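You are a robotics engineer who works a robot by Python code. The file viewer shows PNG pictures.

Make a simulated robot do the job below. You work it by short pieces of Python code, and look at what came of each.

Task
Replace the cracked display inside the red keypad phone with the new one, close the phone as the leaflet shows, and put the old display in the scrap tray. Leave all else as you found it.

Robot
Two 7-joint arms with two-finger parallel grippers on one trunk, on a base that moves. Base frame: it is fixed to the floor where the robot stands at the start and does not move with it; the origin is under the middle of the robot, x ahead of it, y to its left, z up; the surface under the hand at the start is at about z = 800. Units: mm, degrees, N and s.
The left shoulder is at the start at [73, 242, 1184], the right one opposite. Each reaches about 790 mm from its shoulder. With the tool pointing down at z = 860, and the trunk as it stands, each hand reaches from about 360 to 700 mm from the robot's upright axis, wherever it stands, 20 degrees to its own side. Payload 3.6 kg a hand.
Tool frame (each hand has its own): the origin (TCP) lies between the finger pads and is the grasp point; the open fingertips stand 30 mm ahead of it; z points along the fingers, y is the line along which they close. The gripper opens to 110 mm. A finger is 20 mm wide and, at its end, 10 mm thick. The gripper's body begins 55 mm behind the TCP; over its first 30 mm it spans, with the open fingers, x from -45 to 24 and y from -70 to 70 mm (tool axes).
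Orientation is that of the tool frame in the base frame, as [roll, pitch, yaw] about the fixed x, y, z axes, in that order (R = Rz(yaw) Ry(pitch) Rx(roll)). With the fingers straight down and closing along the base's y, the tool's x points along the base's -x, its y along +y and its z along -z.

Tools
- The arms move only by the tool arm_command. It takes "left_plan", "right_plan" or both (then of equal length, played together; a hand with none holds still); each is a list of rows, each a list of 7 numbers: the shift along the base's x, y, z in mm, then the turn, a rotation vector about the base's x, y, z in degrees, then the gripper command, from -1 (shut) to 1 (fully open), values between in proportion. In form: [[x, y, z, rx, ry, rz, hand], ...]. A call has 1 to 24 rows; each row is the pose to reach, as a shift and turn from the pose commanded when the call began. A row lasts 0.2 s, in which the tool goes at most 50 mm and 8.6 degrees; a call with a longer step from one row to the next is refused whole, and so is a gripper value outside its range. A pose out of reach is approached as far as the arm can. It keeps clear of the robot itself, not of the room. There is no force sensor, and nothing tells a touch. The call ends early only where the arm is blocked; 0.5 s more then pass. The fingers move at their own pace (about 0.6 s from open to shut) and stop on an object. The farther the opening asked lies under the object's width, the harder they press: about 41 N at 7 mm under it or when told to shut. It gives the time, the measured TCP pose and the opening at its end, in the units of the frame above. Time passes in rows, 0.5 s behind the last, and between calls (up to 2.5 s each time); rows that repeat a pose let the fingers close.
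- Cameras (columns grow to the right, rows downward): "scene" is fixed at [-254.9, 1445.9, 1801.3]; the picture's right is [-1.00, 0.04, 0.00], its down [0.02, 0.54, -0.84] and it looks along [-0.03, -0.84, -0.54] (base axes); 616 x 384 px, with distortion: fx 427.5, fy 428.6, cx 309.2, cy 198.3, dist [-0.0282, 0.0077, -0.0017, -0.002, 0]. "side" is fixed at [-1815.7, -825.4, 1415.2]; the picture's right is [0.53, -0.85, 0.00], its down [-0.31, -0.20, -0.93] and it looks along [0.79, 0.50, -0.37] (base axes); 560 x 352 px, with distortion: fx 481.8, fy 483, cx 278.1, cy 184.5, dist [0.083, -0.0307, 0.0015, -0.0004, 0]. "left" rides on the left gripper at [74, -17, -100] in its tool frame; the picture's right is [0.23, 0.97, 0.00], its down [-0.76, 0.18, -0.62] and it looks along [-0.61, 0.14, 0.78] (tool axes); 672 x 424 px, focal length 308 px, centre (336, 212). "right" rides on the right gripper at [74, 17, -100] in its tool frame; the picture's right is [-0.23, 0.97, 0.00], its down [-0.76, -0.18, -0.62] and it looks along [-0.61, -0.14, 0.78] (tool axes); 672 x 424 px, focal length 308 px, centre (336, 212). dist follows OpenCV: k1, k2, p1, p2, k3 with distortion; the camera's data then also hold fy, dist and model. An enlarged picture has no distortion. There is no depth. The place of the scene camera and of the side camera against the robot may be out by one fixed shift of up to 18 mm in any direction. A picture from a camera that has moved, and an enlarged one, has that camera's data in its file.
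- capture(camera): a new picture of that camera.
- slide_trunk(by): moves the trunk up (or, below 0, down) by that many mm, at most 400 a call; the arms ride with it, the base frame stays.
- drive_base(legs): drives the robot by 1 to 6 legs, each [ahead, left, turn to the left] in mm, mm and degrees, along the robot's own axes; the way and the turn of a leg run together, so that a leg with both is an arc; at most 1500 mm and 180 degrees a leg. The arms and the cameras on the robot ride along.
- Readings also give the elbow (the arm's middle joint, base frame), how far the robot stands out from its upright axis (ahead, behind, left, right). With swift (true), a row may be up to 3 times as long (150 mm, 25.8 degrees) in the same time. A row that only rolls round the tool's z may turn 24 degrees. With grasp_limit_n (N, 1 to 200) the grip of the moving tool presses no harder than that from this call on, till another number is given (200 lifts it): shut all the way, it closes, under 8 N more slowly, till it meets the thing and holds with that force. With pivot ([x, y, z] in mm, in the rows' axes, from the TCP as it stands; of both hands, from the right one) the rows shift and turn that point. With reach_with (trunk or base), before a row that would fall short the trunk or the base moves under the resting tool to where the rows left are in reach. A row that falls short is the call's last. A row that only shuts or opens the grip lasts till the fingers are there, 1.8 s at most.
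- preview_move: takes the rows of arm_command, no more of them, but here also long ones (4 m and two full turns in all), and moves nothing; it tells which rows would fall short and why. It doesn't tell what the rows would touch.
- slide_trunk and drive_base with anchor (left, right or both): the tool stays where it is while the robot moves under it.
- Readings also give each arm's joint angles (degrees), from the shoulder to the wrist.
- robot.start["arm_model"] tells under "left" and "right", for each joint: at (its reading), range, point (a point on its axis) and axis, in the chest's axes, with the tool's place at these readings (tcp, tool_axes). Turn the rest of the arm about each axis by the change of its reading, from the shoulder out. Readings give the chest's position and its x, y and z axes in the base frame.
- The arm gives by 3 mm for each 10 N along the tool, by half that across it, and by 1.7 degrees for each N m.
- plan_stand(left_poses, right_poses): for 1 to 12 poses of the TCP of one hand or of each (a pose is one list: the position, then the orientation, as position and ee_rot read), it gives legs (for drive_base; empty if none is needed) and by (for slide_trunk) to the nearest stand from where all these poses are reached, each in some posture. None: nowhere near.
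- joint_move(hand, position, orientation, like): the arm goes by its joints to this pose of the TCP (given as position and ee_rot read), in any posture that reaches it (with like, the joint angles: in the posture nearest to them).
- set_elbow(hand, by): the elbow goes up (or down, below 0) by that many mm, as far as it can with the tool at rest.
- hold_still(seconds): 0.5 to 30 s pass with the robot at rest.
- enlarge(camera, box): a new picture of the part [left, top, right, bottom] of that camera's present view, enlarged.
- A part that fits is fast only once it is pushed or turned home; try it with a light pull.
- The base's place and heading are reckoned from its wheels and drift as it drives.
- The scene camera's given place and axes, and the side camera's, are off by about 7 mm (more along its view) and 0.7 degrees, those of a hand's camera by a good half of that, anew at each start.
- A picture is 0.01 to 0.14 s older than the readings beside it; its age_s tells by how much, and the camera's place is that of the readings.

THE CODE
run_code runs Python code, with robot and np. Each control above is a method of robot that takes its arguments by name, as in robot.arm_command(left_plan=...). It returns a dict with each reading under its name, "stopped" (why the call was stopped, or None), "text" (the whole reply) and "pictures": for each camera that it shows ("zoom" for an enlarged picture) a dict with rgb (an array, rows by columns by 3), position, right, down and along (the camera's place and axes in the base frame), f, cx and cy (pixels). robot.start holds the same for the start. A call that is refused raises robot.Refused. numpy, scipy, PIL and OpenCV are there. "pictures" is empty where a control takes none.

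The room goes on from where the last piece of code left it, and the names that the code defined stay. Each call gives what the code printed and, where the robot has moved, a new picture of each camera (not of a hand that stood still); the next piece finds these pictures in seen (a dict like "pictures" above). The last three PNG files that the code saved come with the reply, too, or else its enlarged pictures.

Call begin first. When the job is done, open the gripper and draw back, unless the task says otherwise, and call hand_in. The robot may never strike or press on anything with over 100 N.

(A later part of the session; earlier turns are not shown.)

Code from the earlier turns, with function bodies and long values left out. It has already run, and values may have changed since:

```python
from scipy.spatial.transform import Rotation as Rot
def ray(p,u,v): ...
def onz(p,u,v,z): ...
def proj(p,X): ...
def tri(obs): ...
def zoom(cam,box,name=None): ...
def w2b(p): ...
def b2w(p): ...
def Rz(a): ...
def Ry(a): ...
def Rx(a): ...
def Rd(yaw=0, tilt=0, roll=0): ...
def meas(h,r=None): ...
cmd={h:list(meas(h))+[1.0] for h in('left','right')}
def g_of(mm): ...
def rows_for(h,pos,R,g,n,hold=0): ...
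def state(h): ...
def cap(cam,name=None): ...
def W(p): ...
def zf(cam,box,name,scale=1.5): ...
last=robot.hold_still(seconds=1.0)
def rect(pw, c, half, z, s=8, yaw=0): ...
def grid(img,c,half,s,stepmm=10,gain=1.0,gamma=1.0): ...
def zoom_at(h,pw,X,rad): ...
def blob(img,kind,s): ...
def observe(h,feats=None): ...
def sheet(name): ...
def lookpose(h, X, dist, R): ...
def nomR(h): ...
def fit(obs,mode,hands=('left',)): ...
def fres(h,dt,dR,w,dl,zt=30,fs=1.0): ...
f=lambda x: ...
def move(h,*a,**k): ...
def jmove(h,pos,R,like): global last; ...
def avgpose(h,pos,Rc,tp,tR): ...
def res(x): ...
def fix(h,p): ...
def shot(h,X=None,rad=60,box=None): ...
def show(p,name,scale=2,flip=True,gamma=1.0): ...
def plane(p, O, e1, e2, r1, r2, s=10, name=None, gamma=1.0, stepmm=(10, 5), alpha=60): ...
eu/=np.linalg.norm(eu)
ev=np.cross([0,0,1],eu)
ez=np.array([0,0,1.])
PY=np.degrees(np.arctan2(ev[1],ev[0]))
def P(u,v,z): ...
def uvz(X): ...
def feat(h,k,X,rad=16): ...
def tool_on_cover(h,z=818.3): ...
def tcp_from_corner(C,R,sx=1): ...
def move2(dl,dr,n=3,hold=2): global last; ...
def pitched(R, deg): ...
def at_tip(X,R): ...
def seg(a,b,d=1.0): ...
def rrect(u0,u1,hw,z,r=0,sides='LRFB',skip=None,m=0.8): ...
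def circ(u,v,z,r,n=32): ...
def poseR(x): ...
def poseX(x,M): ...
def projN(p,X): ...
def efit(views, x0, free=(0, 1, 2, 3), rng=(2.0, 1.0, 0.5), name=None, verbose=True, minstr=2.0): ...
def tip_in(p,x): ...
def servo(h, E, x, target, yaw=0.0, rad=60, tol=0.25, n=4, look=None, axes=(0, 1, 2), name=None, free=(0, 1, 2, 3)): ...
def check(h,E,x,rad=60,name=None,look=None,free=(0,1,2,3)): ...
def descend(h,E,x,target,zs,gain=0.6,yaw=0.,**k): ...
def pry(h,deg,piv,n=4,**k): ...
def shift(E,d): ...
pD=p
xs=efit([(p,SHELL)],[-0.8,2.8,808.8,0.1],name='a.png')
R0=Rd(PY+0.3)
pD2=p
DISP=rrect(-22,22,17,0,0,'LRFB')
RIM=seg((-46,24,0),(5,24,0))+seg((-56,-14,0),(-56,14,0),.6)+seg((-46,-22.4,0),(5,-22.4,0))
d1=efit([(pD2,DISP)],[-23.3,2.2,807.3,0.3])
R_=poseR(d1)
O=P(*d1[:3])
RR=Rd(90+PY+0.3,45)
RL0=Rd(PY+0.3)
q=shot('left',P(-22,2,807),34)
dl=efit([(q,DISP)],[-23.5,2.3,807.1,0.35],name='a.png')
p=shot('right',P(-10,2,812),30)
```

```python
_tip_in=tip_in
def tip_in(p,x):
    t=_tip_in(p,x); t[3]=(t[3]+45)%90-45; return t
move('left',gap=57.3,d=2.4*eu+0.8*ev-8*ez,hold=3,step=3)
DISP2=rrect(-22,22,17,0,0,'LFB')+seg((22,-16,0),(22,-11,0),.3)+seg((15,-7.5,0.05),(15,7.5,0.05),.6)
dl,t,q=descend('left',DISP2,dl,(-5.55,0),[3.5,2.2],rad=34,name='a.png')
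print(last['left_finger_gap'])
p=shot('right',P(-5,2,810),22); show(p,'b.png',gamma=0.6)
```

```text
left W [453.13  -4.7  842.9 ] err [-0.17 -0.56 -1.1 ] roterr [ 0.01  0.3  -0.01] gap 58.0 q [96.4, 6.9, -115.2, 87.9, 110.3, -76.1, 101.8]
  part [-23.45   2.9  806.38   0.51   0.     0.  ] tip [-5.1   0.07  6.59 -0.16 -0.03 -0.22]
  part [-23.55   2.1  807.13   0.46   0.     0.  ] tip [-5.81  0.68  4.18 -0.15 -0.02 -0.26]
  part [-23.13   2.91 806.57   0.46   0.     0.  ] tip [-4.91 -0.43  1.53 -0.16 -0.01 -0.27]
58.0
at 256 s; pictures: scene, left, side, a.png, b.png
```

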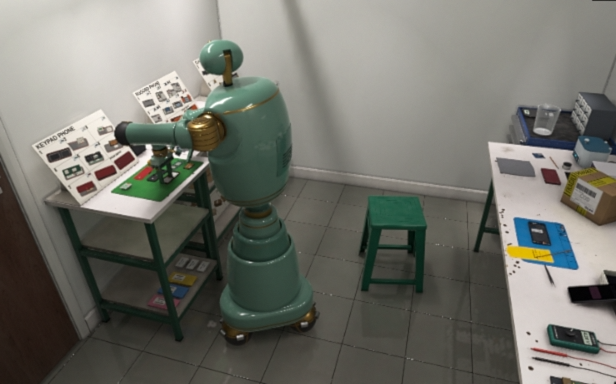

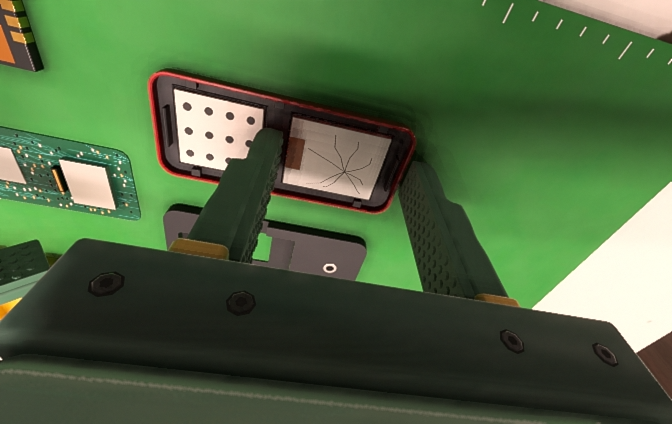

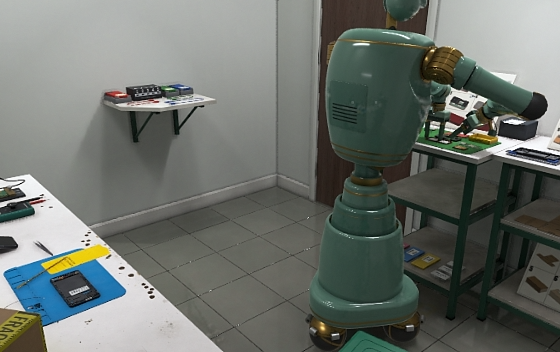

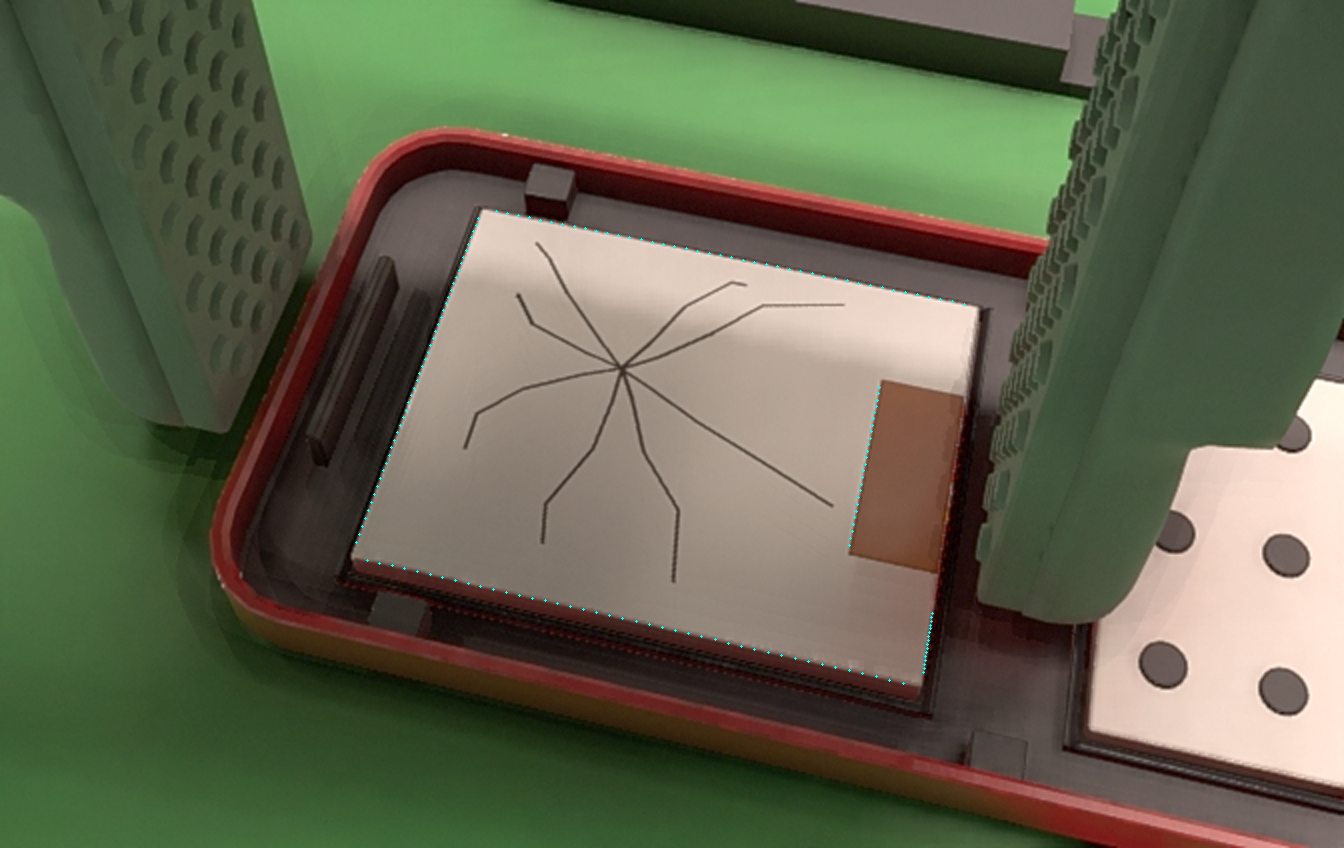

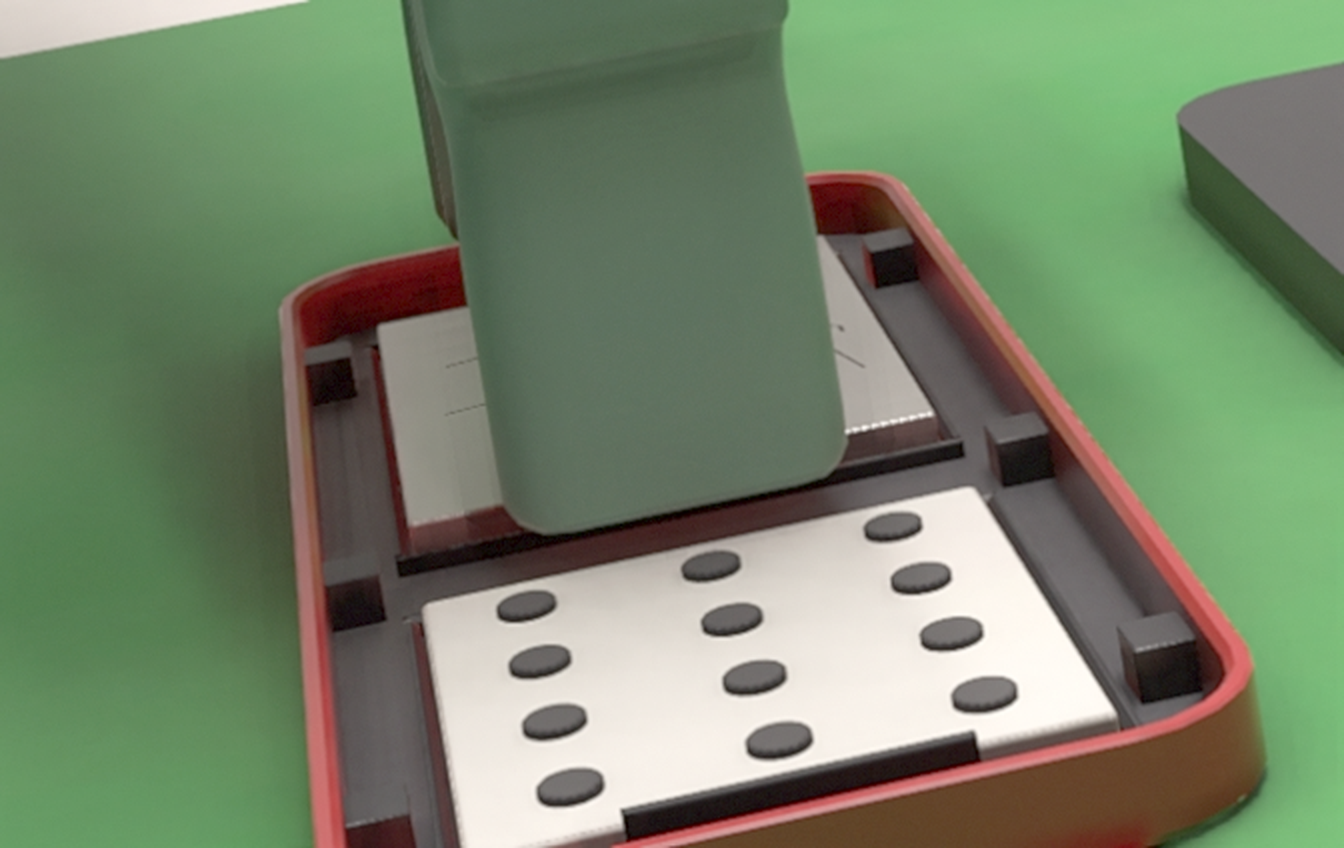

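```python
dl,t,q=descend('left',DISP2,dl,(-6.0,0),[0.2,-1.4],rad=34,name='a.png')
p=shot('right',P(-5,2,810),22); show(p,'b.png',gamma=0.6)
```

```text
part [-23.14   2.92 806.56   0.45   0.     0.  ] tip [-4.9  -0.45  1.54 -0.15 -0.01 -0.27]
  part [-23.58   2.4  807.1    0.54   0.     0.  ] tip [-5.87  0.37  0.56  0.33  0.06 -0.35]
  part [-23.39   2.17 807.49   0.53   0.     0.  ] tip [-5.63  0.01 -1.22  0.32  0.07 -0.34]
at 258 s; pictures: scene, side, a.png, b.png
```

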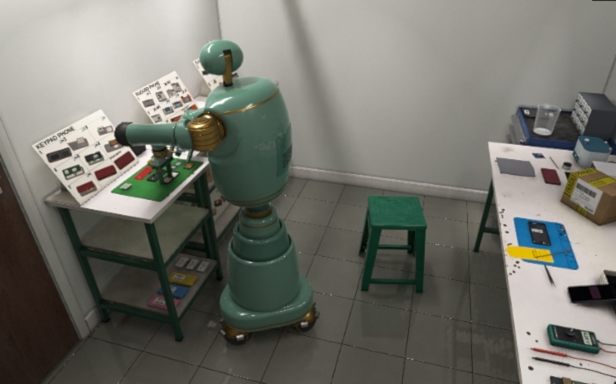

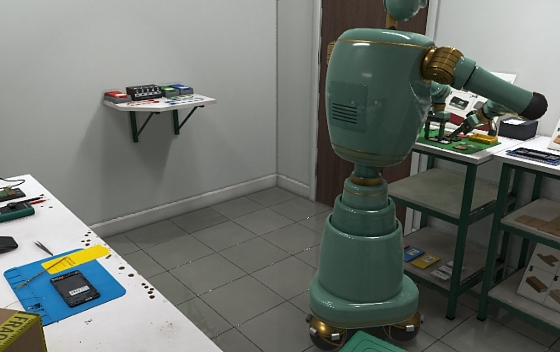

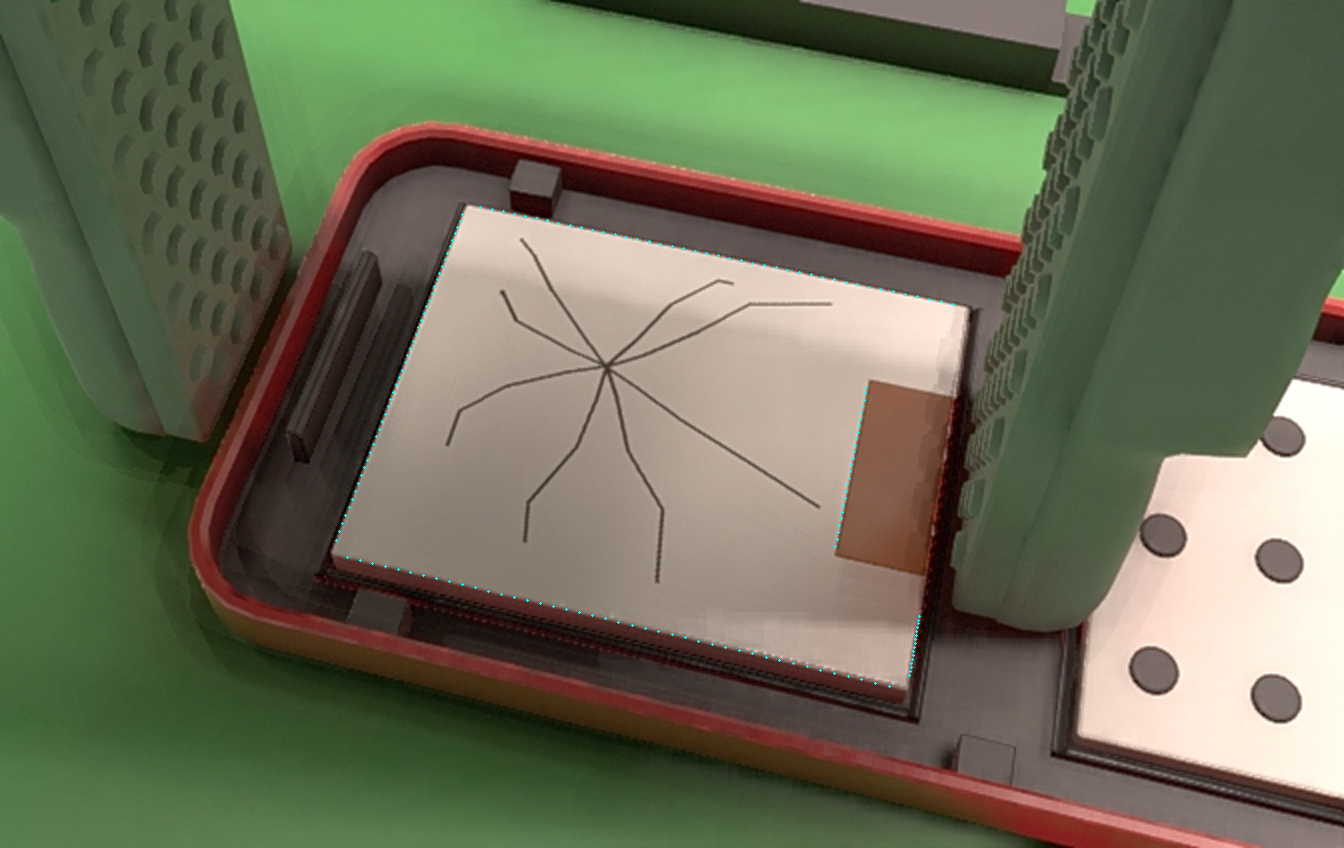

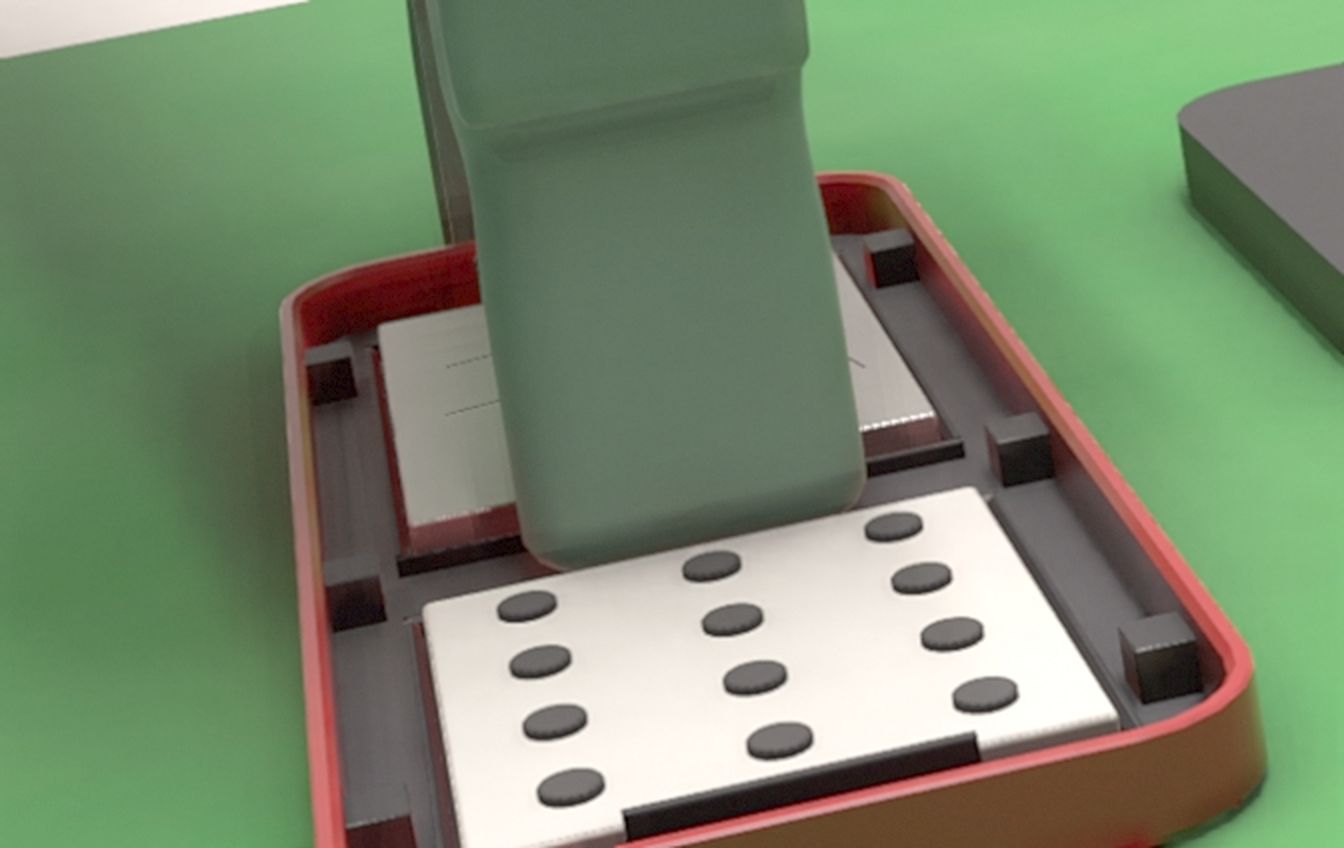

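```python
move('left',d=-0.3*ez,hold=1,quiet=True)
move('left',gap=0,hold=8,grasp_limit_n=4)
dl,t,q=check('left',DISP2,dl,rad=34,name='a.png')
p=shot('right',P(-5,2,810),22); show(p,'b.png',gamma=0.6)
```

```text
left W [451.74  -4.63 835.7 ] err [-1.18 -1.34  0.37] roterr [-0.09  0.4   0.21] gap 54.4 q [95.3, 6.8, -115.5, 87.1, 109.4, -75.5, 101.4]
  part [-23.55   1.24 807.55   0.62   0.     0.  ] tip [-5.4   0.54 -1.29 -0.08  0.13 -0.33]
at 266 s; pictures: scene, left, side, a.png, b.png
```

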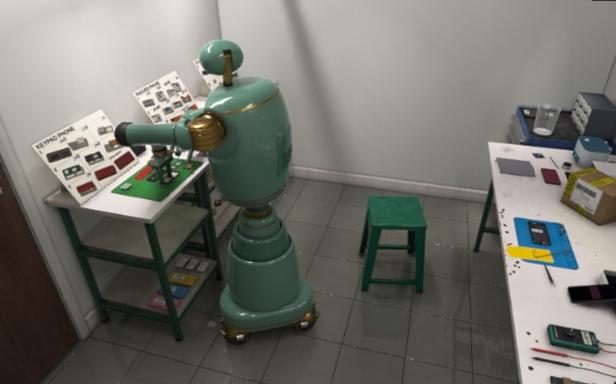

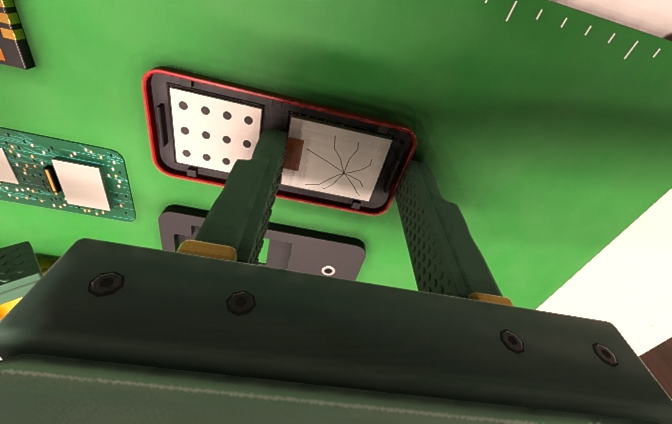

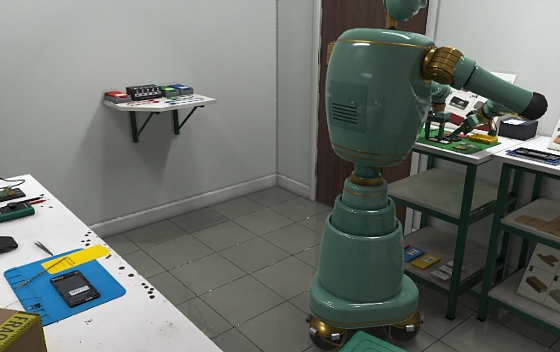

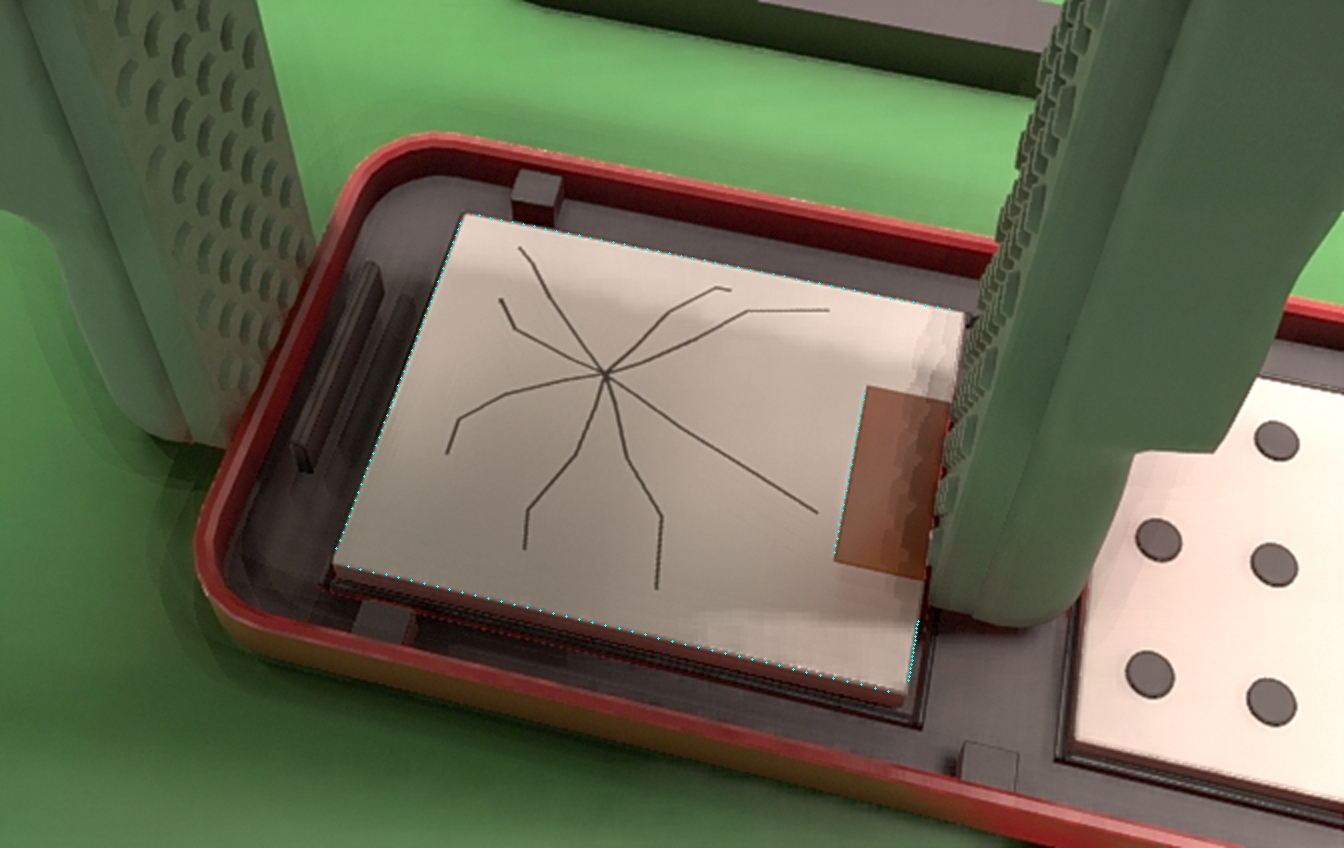

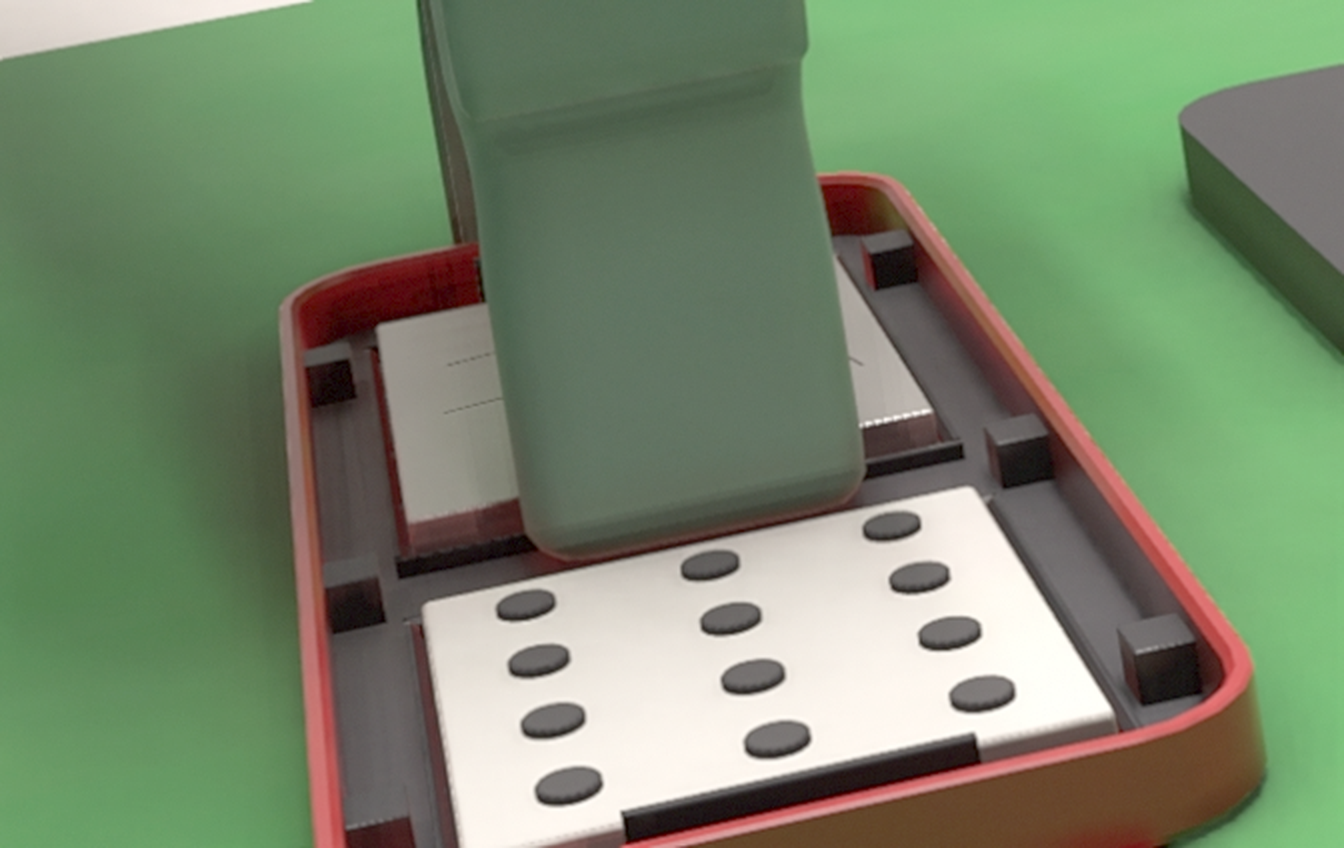

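```python
pivL=cmd['left'][0]-30*ez-27.2*eu
def roll_left(deg,up):
    global pivL
    Q=Rot.from_rotvec(-ev*deg,degrees=True).as_matrix()
    ok=move('left',pivL+Q@(cmd['left'][0]-pivL)+up*ez,Q@cmd['left'][1],step=1.0,rstep=0.8,hold=2)
    pivL=pivL+up*ez
roll_left(6,0.4)
q=shot('left',P(-22,2,810),38); show(q,'a.png',gamma=0.6)
p=shot('right',P(-5,2,812),22); show(p,'b.png',gamma=0.6)
```

```text
left W [452.53  -1.22 836.8 ] err [-0.51 -1.22 -1.61] roterr [-0.19  0.27  0.01] gap 54.3 q [94.0, 11.7, -113.2, 90.6, 105.9, -70.4, 98.4]
at 271 s; pictures: scene, left, side, a.png, b.png
```

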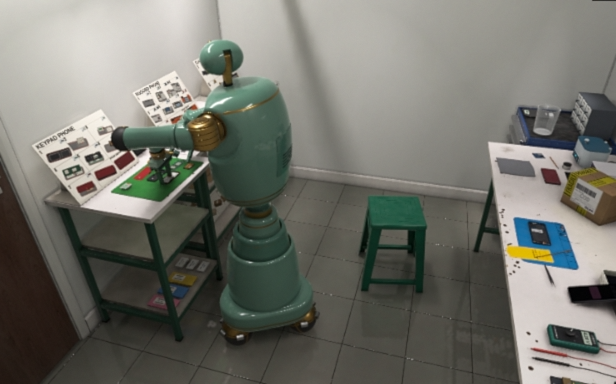

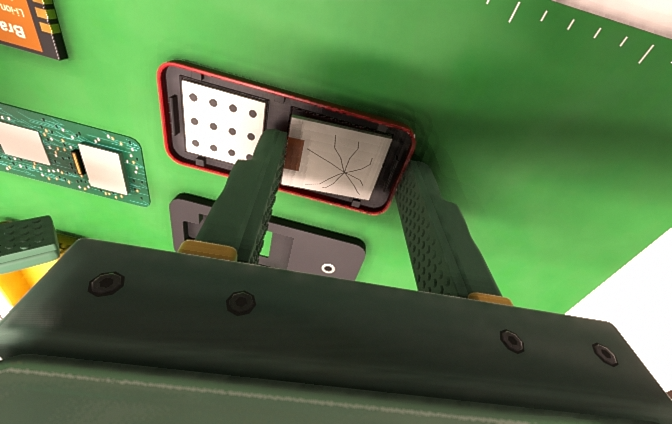

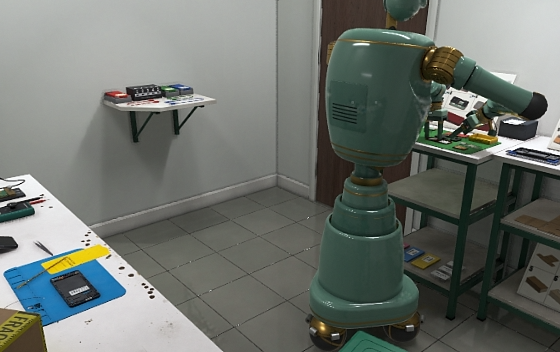

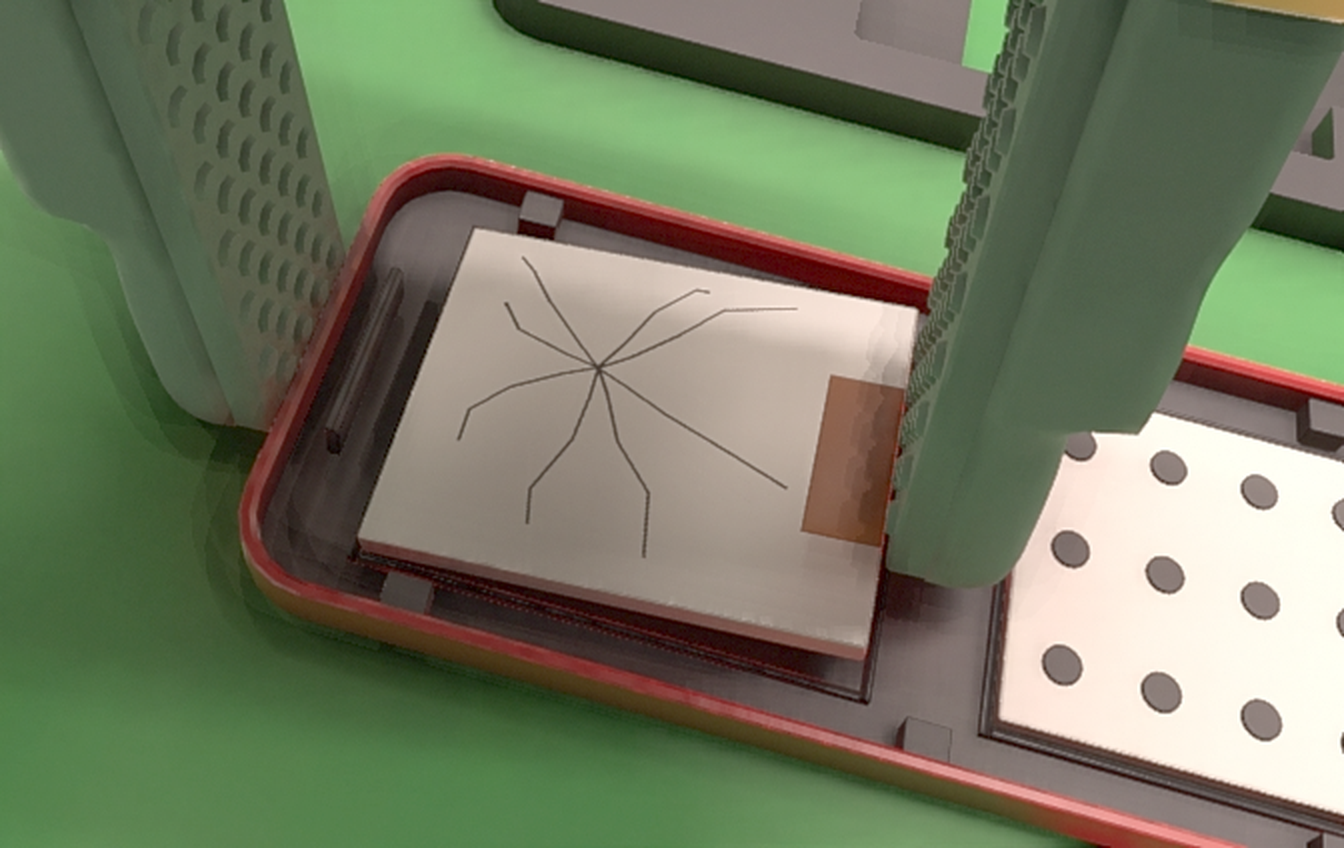

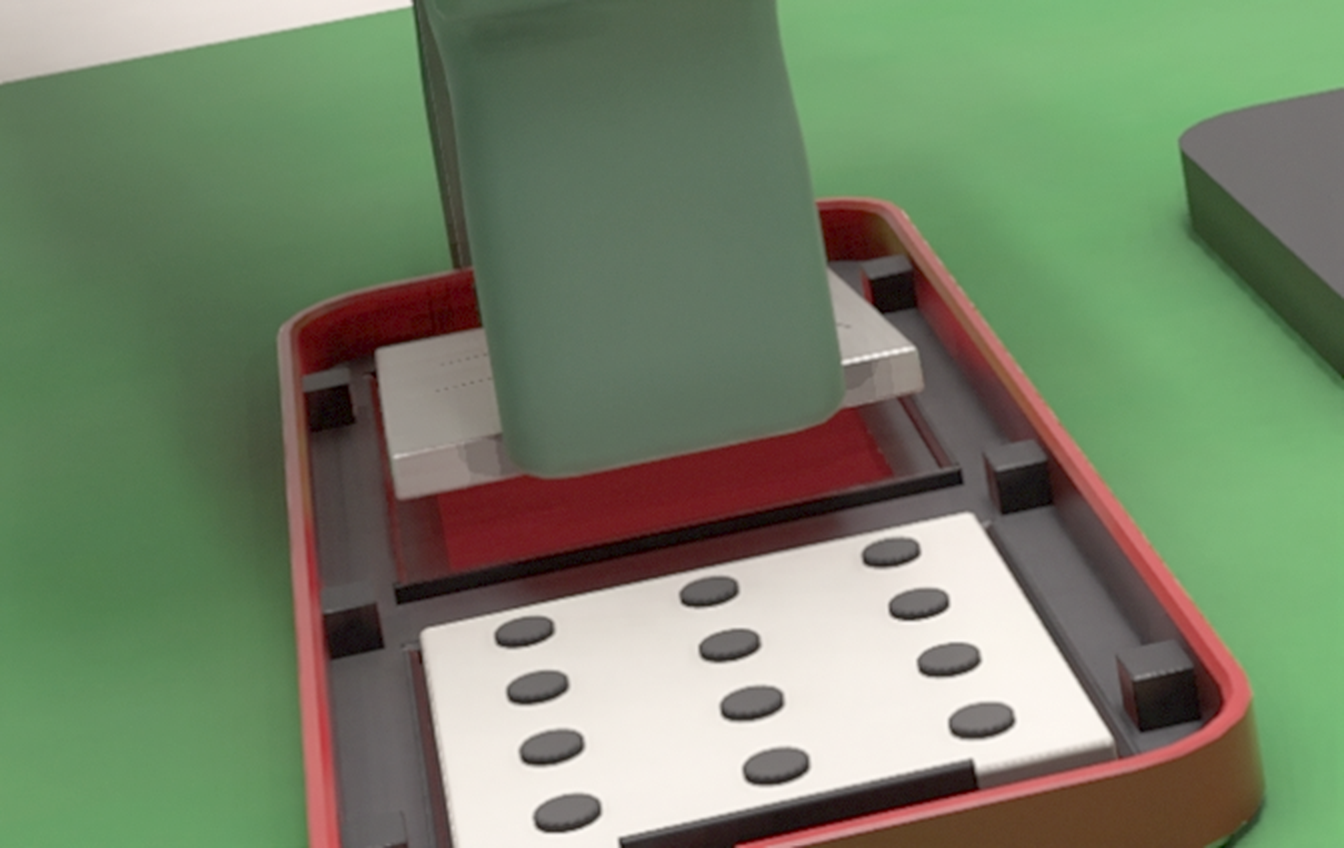

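```python
roll_left(9,1.2)
q=shot('left',P(-22,2,812),38); show(q,'c.png',gamma=0.6)
if last['left_finger_gap']>50:
    roll_left(8,1.0)
q=shot('left',P(-22,2,814),38); show(q,'a.png',gamma=0.6)
p=shot('right',P(-5,2,815),28); show(p,'b.png',gamma=0.6)
```

```text
left W [451.97   5.01 842.9 ] err [-1.25 -0.39 -0.05] roterr [-0.19  0.21 -0.18] gap 53.7 q [91.4, 18.9, -109.8, 95.2, 102.0, -63.3, 93.2]
left W [454.03   9.99 847.  ] err [ 0.63 -0.59  0.83] roterr [ 0.01  0.25 -0.06] gap 31.1 q [88.1, 24.5, -106.4, 97.3, 100.7, -57.1, 86.1]
at 281 s; pictures: scene, left, side, c.png, a.png, b.png
```

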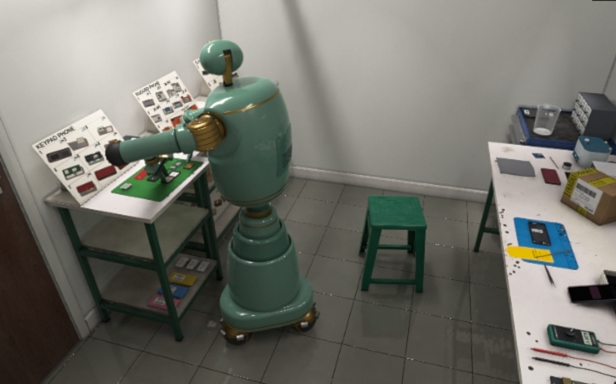

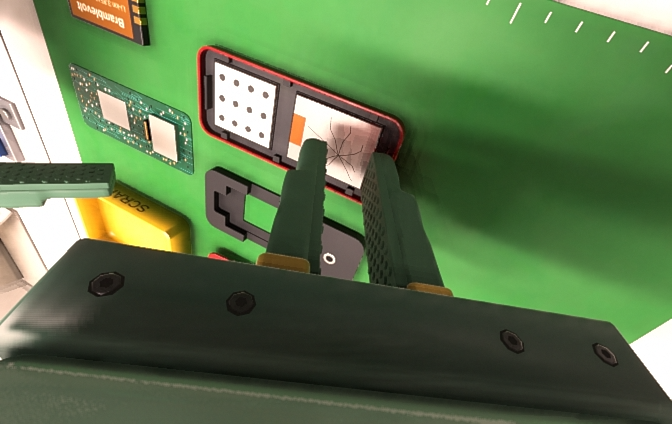

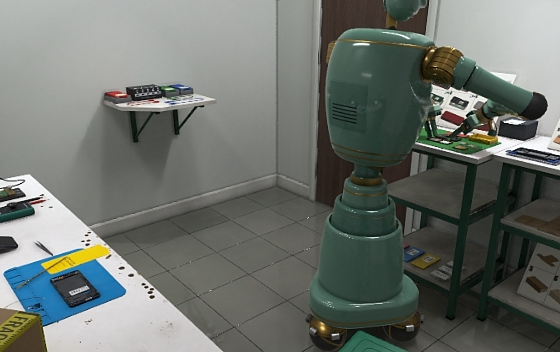

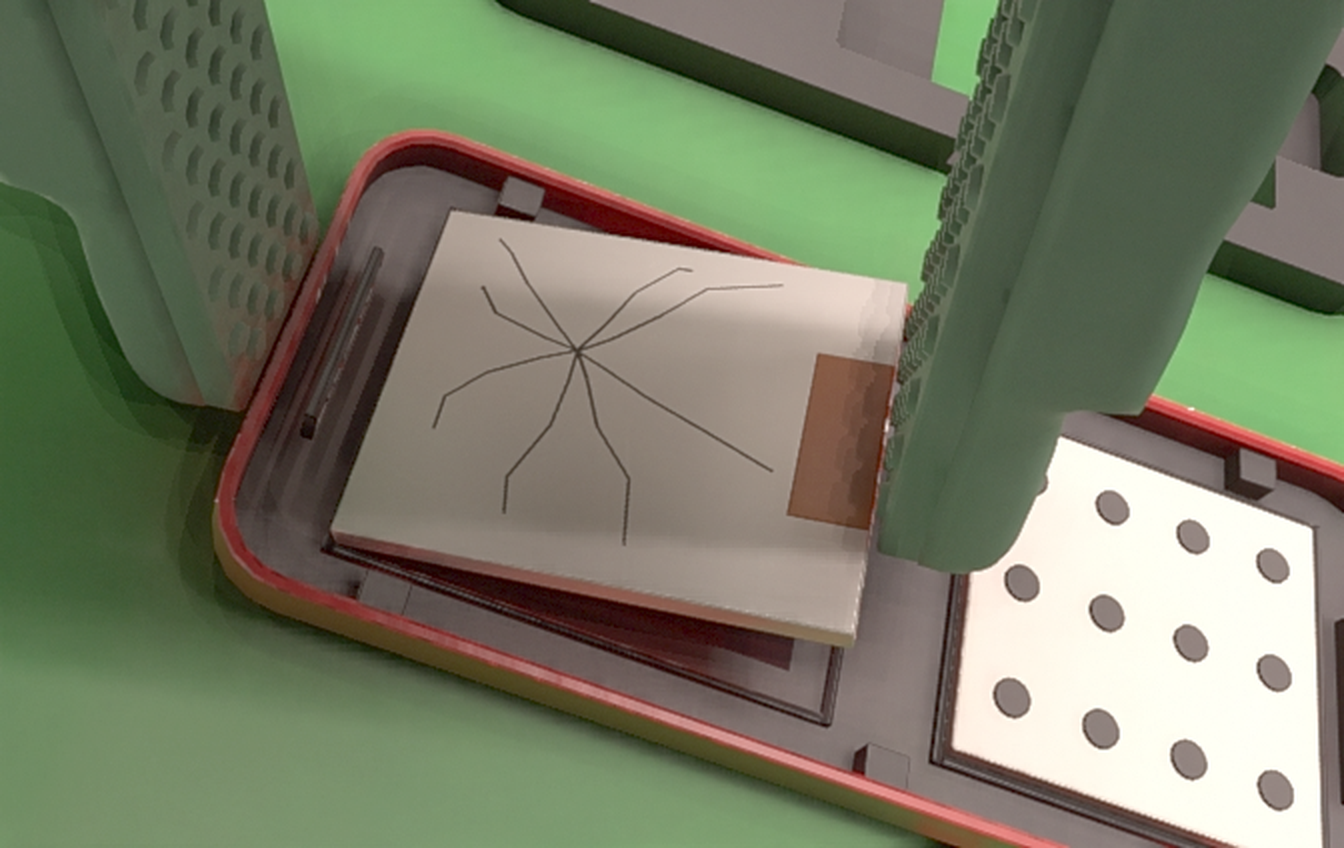

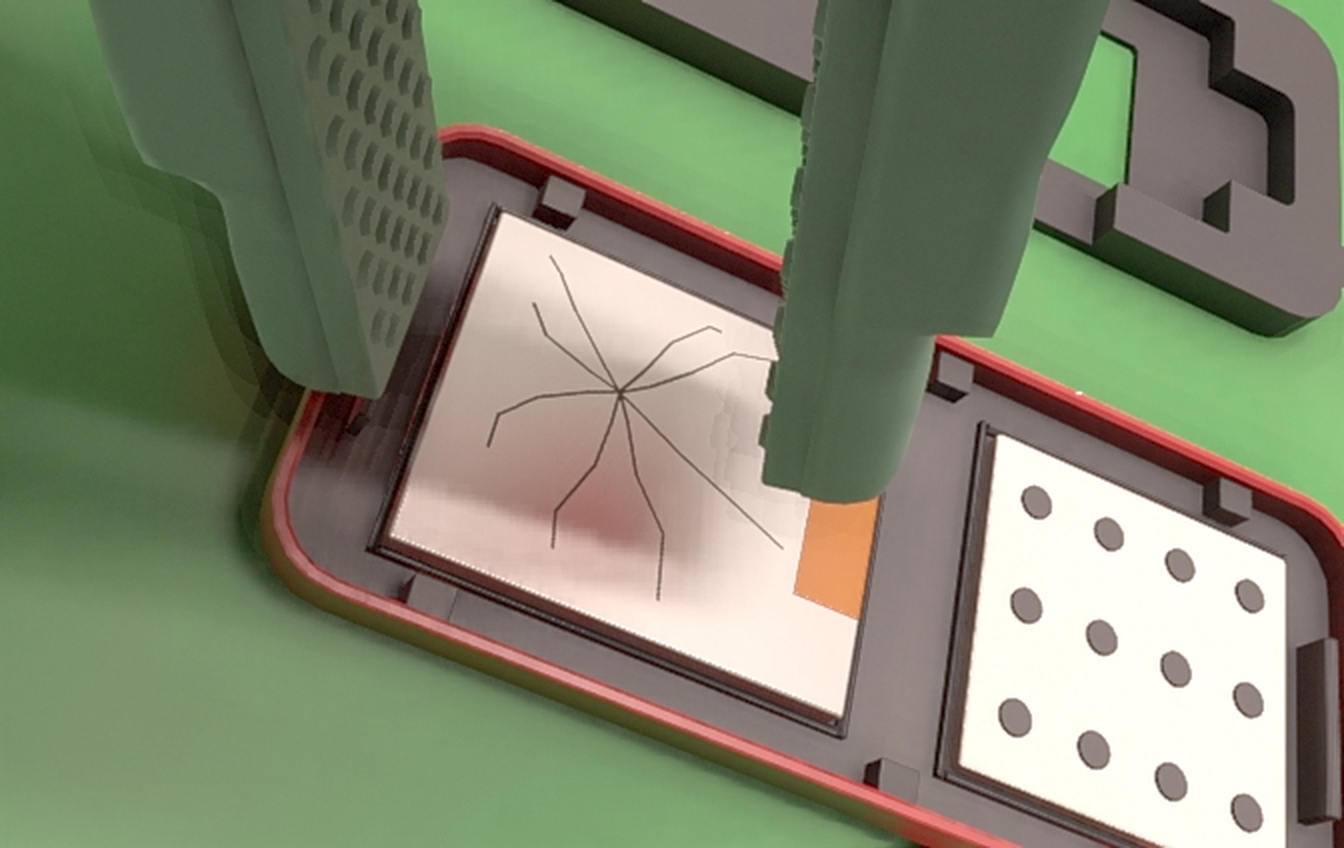

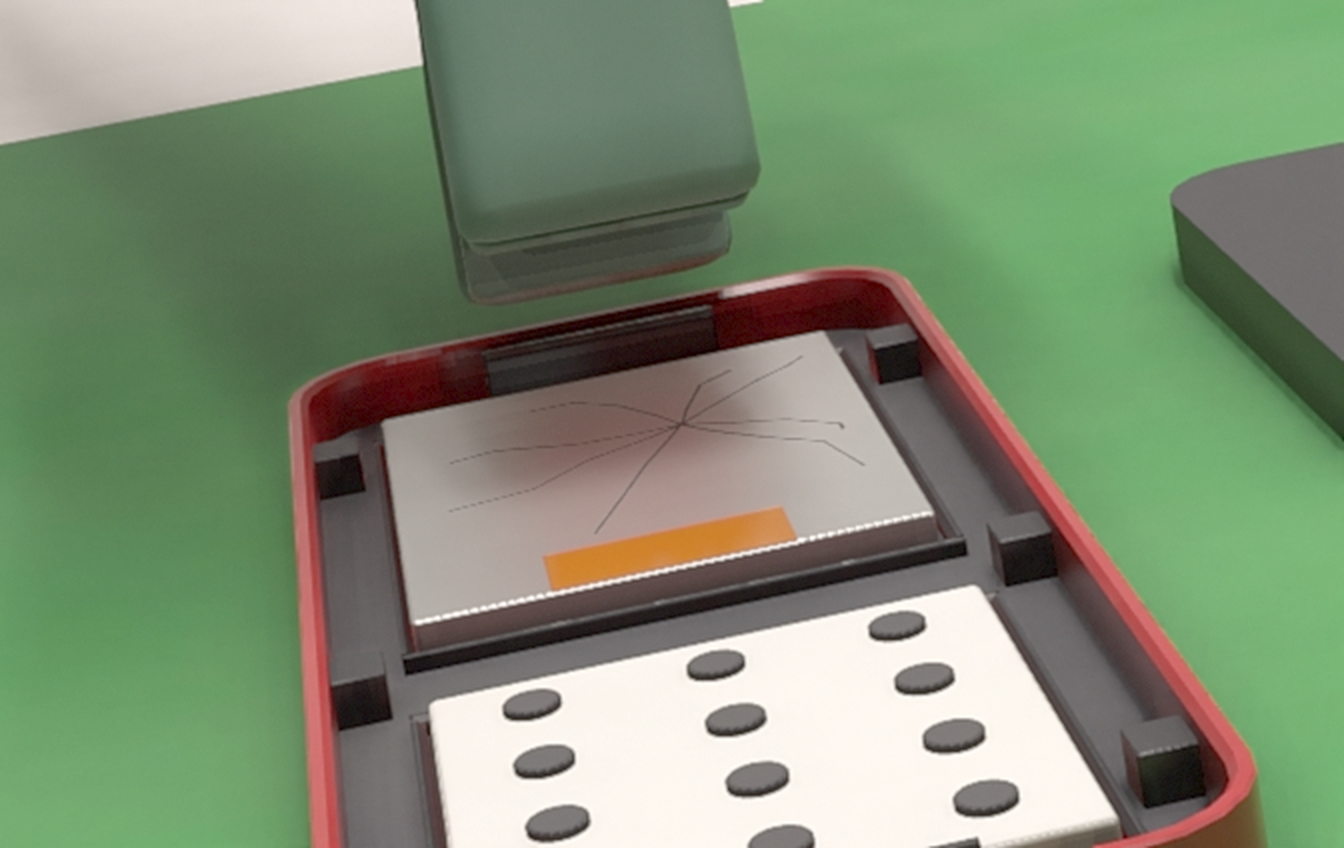

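```python
move('left',d=14*ez,step=4,quiet=True)
move('left',P(-25,2,858),RL0,step=5,rstep=4,quiet=True)
move('left',gap=57.3,hold=8,grasp_limit_n=15)
q=shot('left',P(-18,2,807),38)
dl=efit([(q,DISP)],[-19,2.3,807.1,0.35],rng=(5,3,1.5,.6),name='a.png'); print(tip_in(q,dl), last['left_finger_gap'])
```

```text
left W [451.13  -9.88 856.5 ] err [-0.91 -1.17 -1.5 ] roterr [-0.1   0.1   0.19] gap 57.1 q [97.8, 6.7, -114.3, 88.9, 111.6, -77.3, 103.1]
fit [-18.75   1.18 806.2    0.43   0.     0.  ] n 176 / 176 inl 173 med 0.038
[-4.85  0.35 20.59  0.07  0.07 -0.09] 57.1
at 287 s; pictures: scene, left, side, a.png
```

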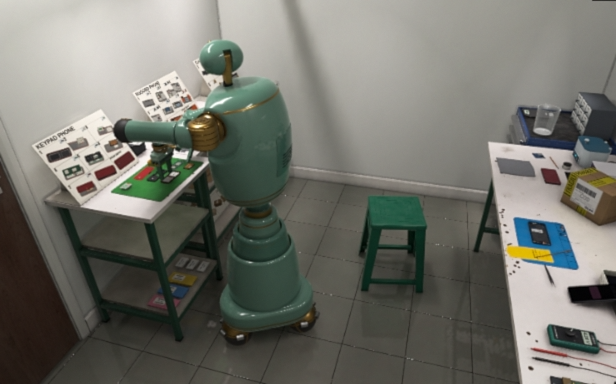

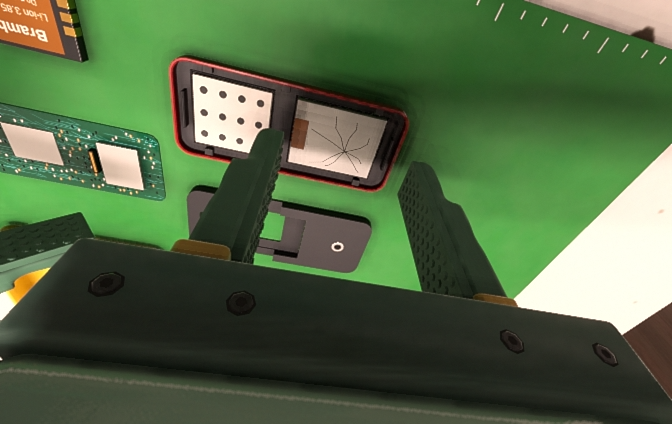

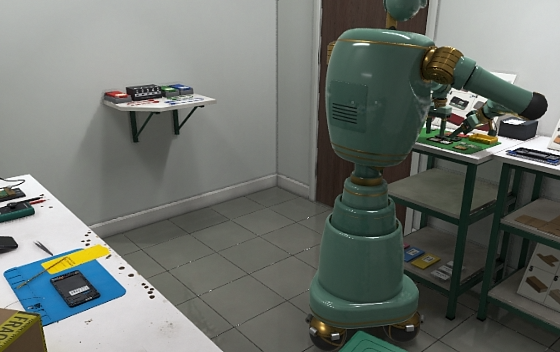

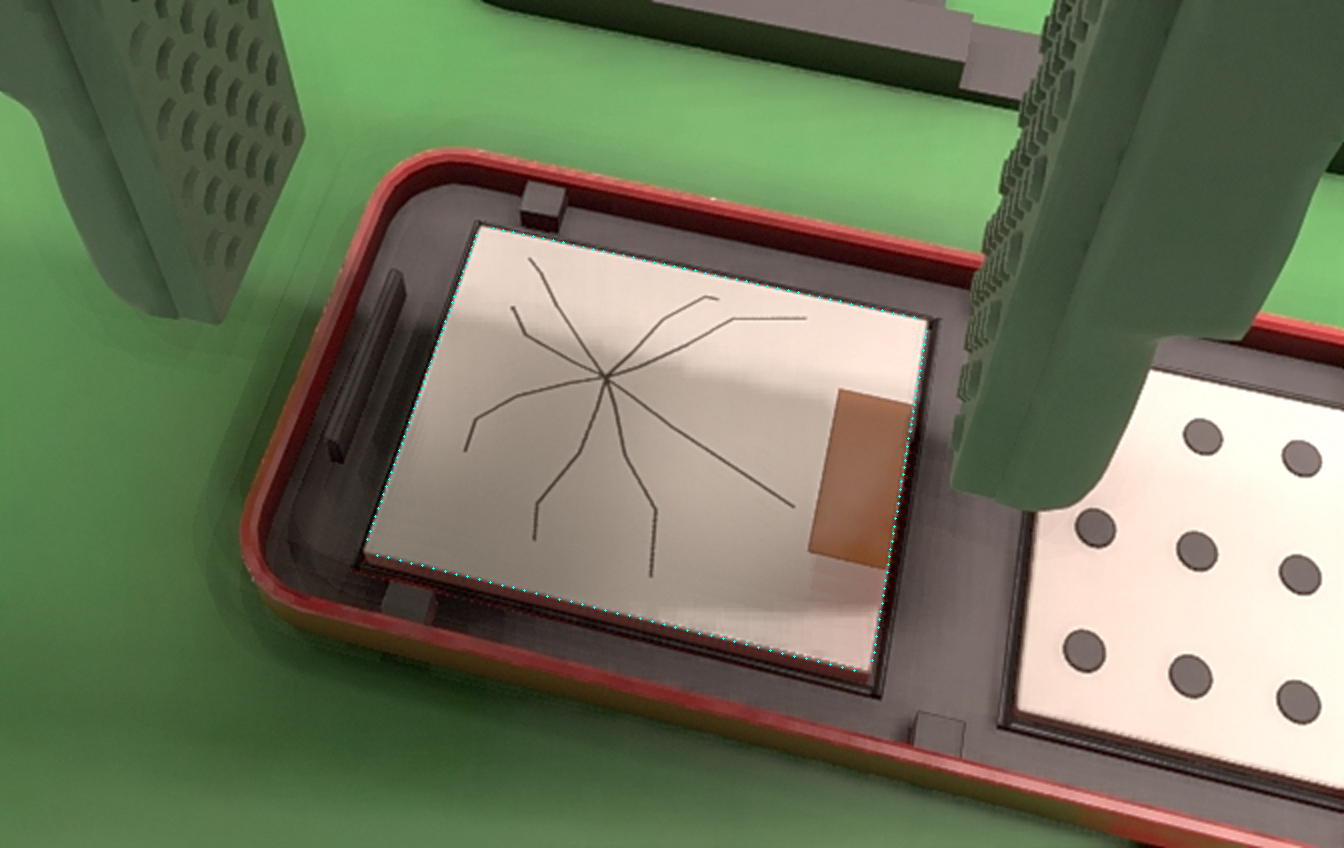

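```python
RR=Rd(90+PY+0.4,54)
CR=P(-4.7,1.6,811.5)
move('right',tcp_from_corner(CR+52*eu+4*ez,RR),RR,gap=43,step=8,rstep=3,hold=3)
p=shot('right',P(20,2,810),32); show(p,'b.png',gamma=0.6); print('corner',uvz(p['tp']+p['tR']@[10,0,30]),'cam',uvz(p['position']))
move('left',d=-0.7*eu-0.3*ev-14*ez,hold=2,step=4,quiet=True)
dl,t,q=descend('left',DISP2,dl,(-5.7,0),[2.5,0.3,-1.6],rad=34,name='a.png')
zoom('side',[415,108,485,152],'c.png')
```

```text
right W [ 447.44 -100.45  840.  ] err [-1.19 -1.11 -1.22] roterr [-0.11 -0.29  0.08] gap 51.1 q [51.6, 46.0, -69.1, 98.7, 117.3, -51.6, -49.8]
corner [ 48.6    0.74 815.06] cam [188.61 -11.96 840.09]
  part [-17.75   0.43 806.83   0.47   0.     0.  ] tip [-6.23 -0.78  6.68  0.06  0.04  0.03]
  part [-18.58   1.   806.69   0.47   0.     0.  ] tip [-6.15  0.51  2.53  0.07  0.01 -0.04]
  part [-18.83   1.   806.91   0.41   0.     0.  ] tip [-5.34 -0.75  0.4   0.07  0.06 -0.06]
  part [-19.25   1.87 805.67   0.41   0.     0.  ] tip [-6.18  0.62 -1.37  0.03  0.16 -0.04]
at 294 s; pictures: scene, right, left, side, b.png, a.png, c.png
```

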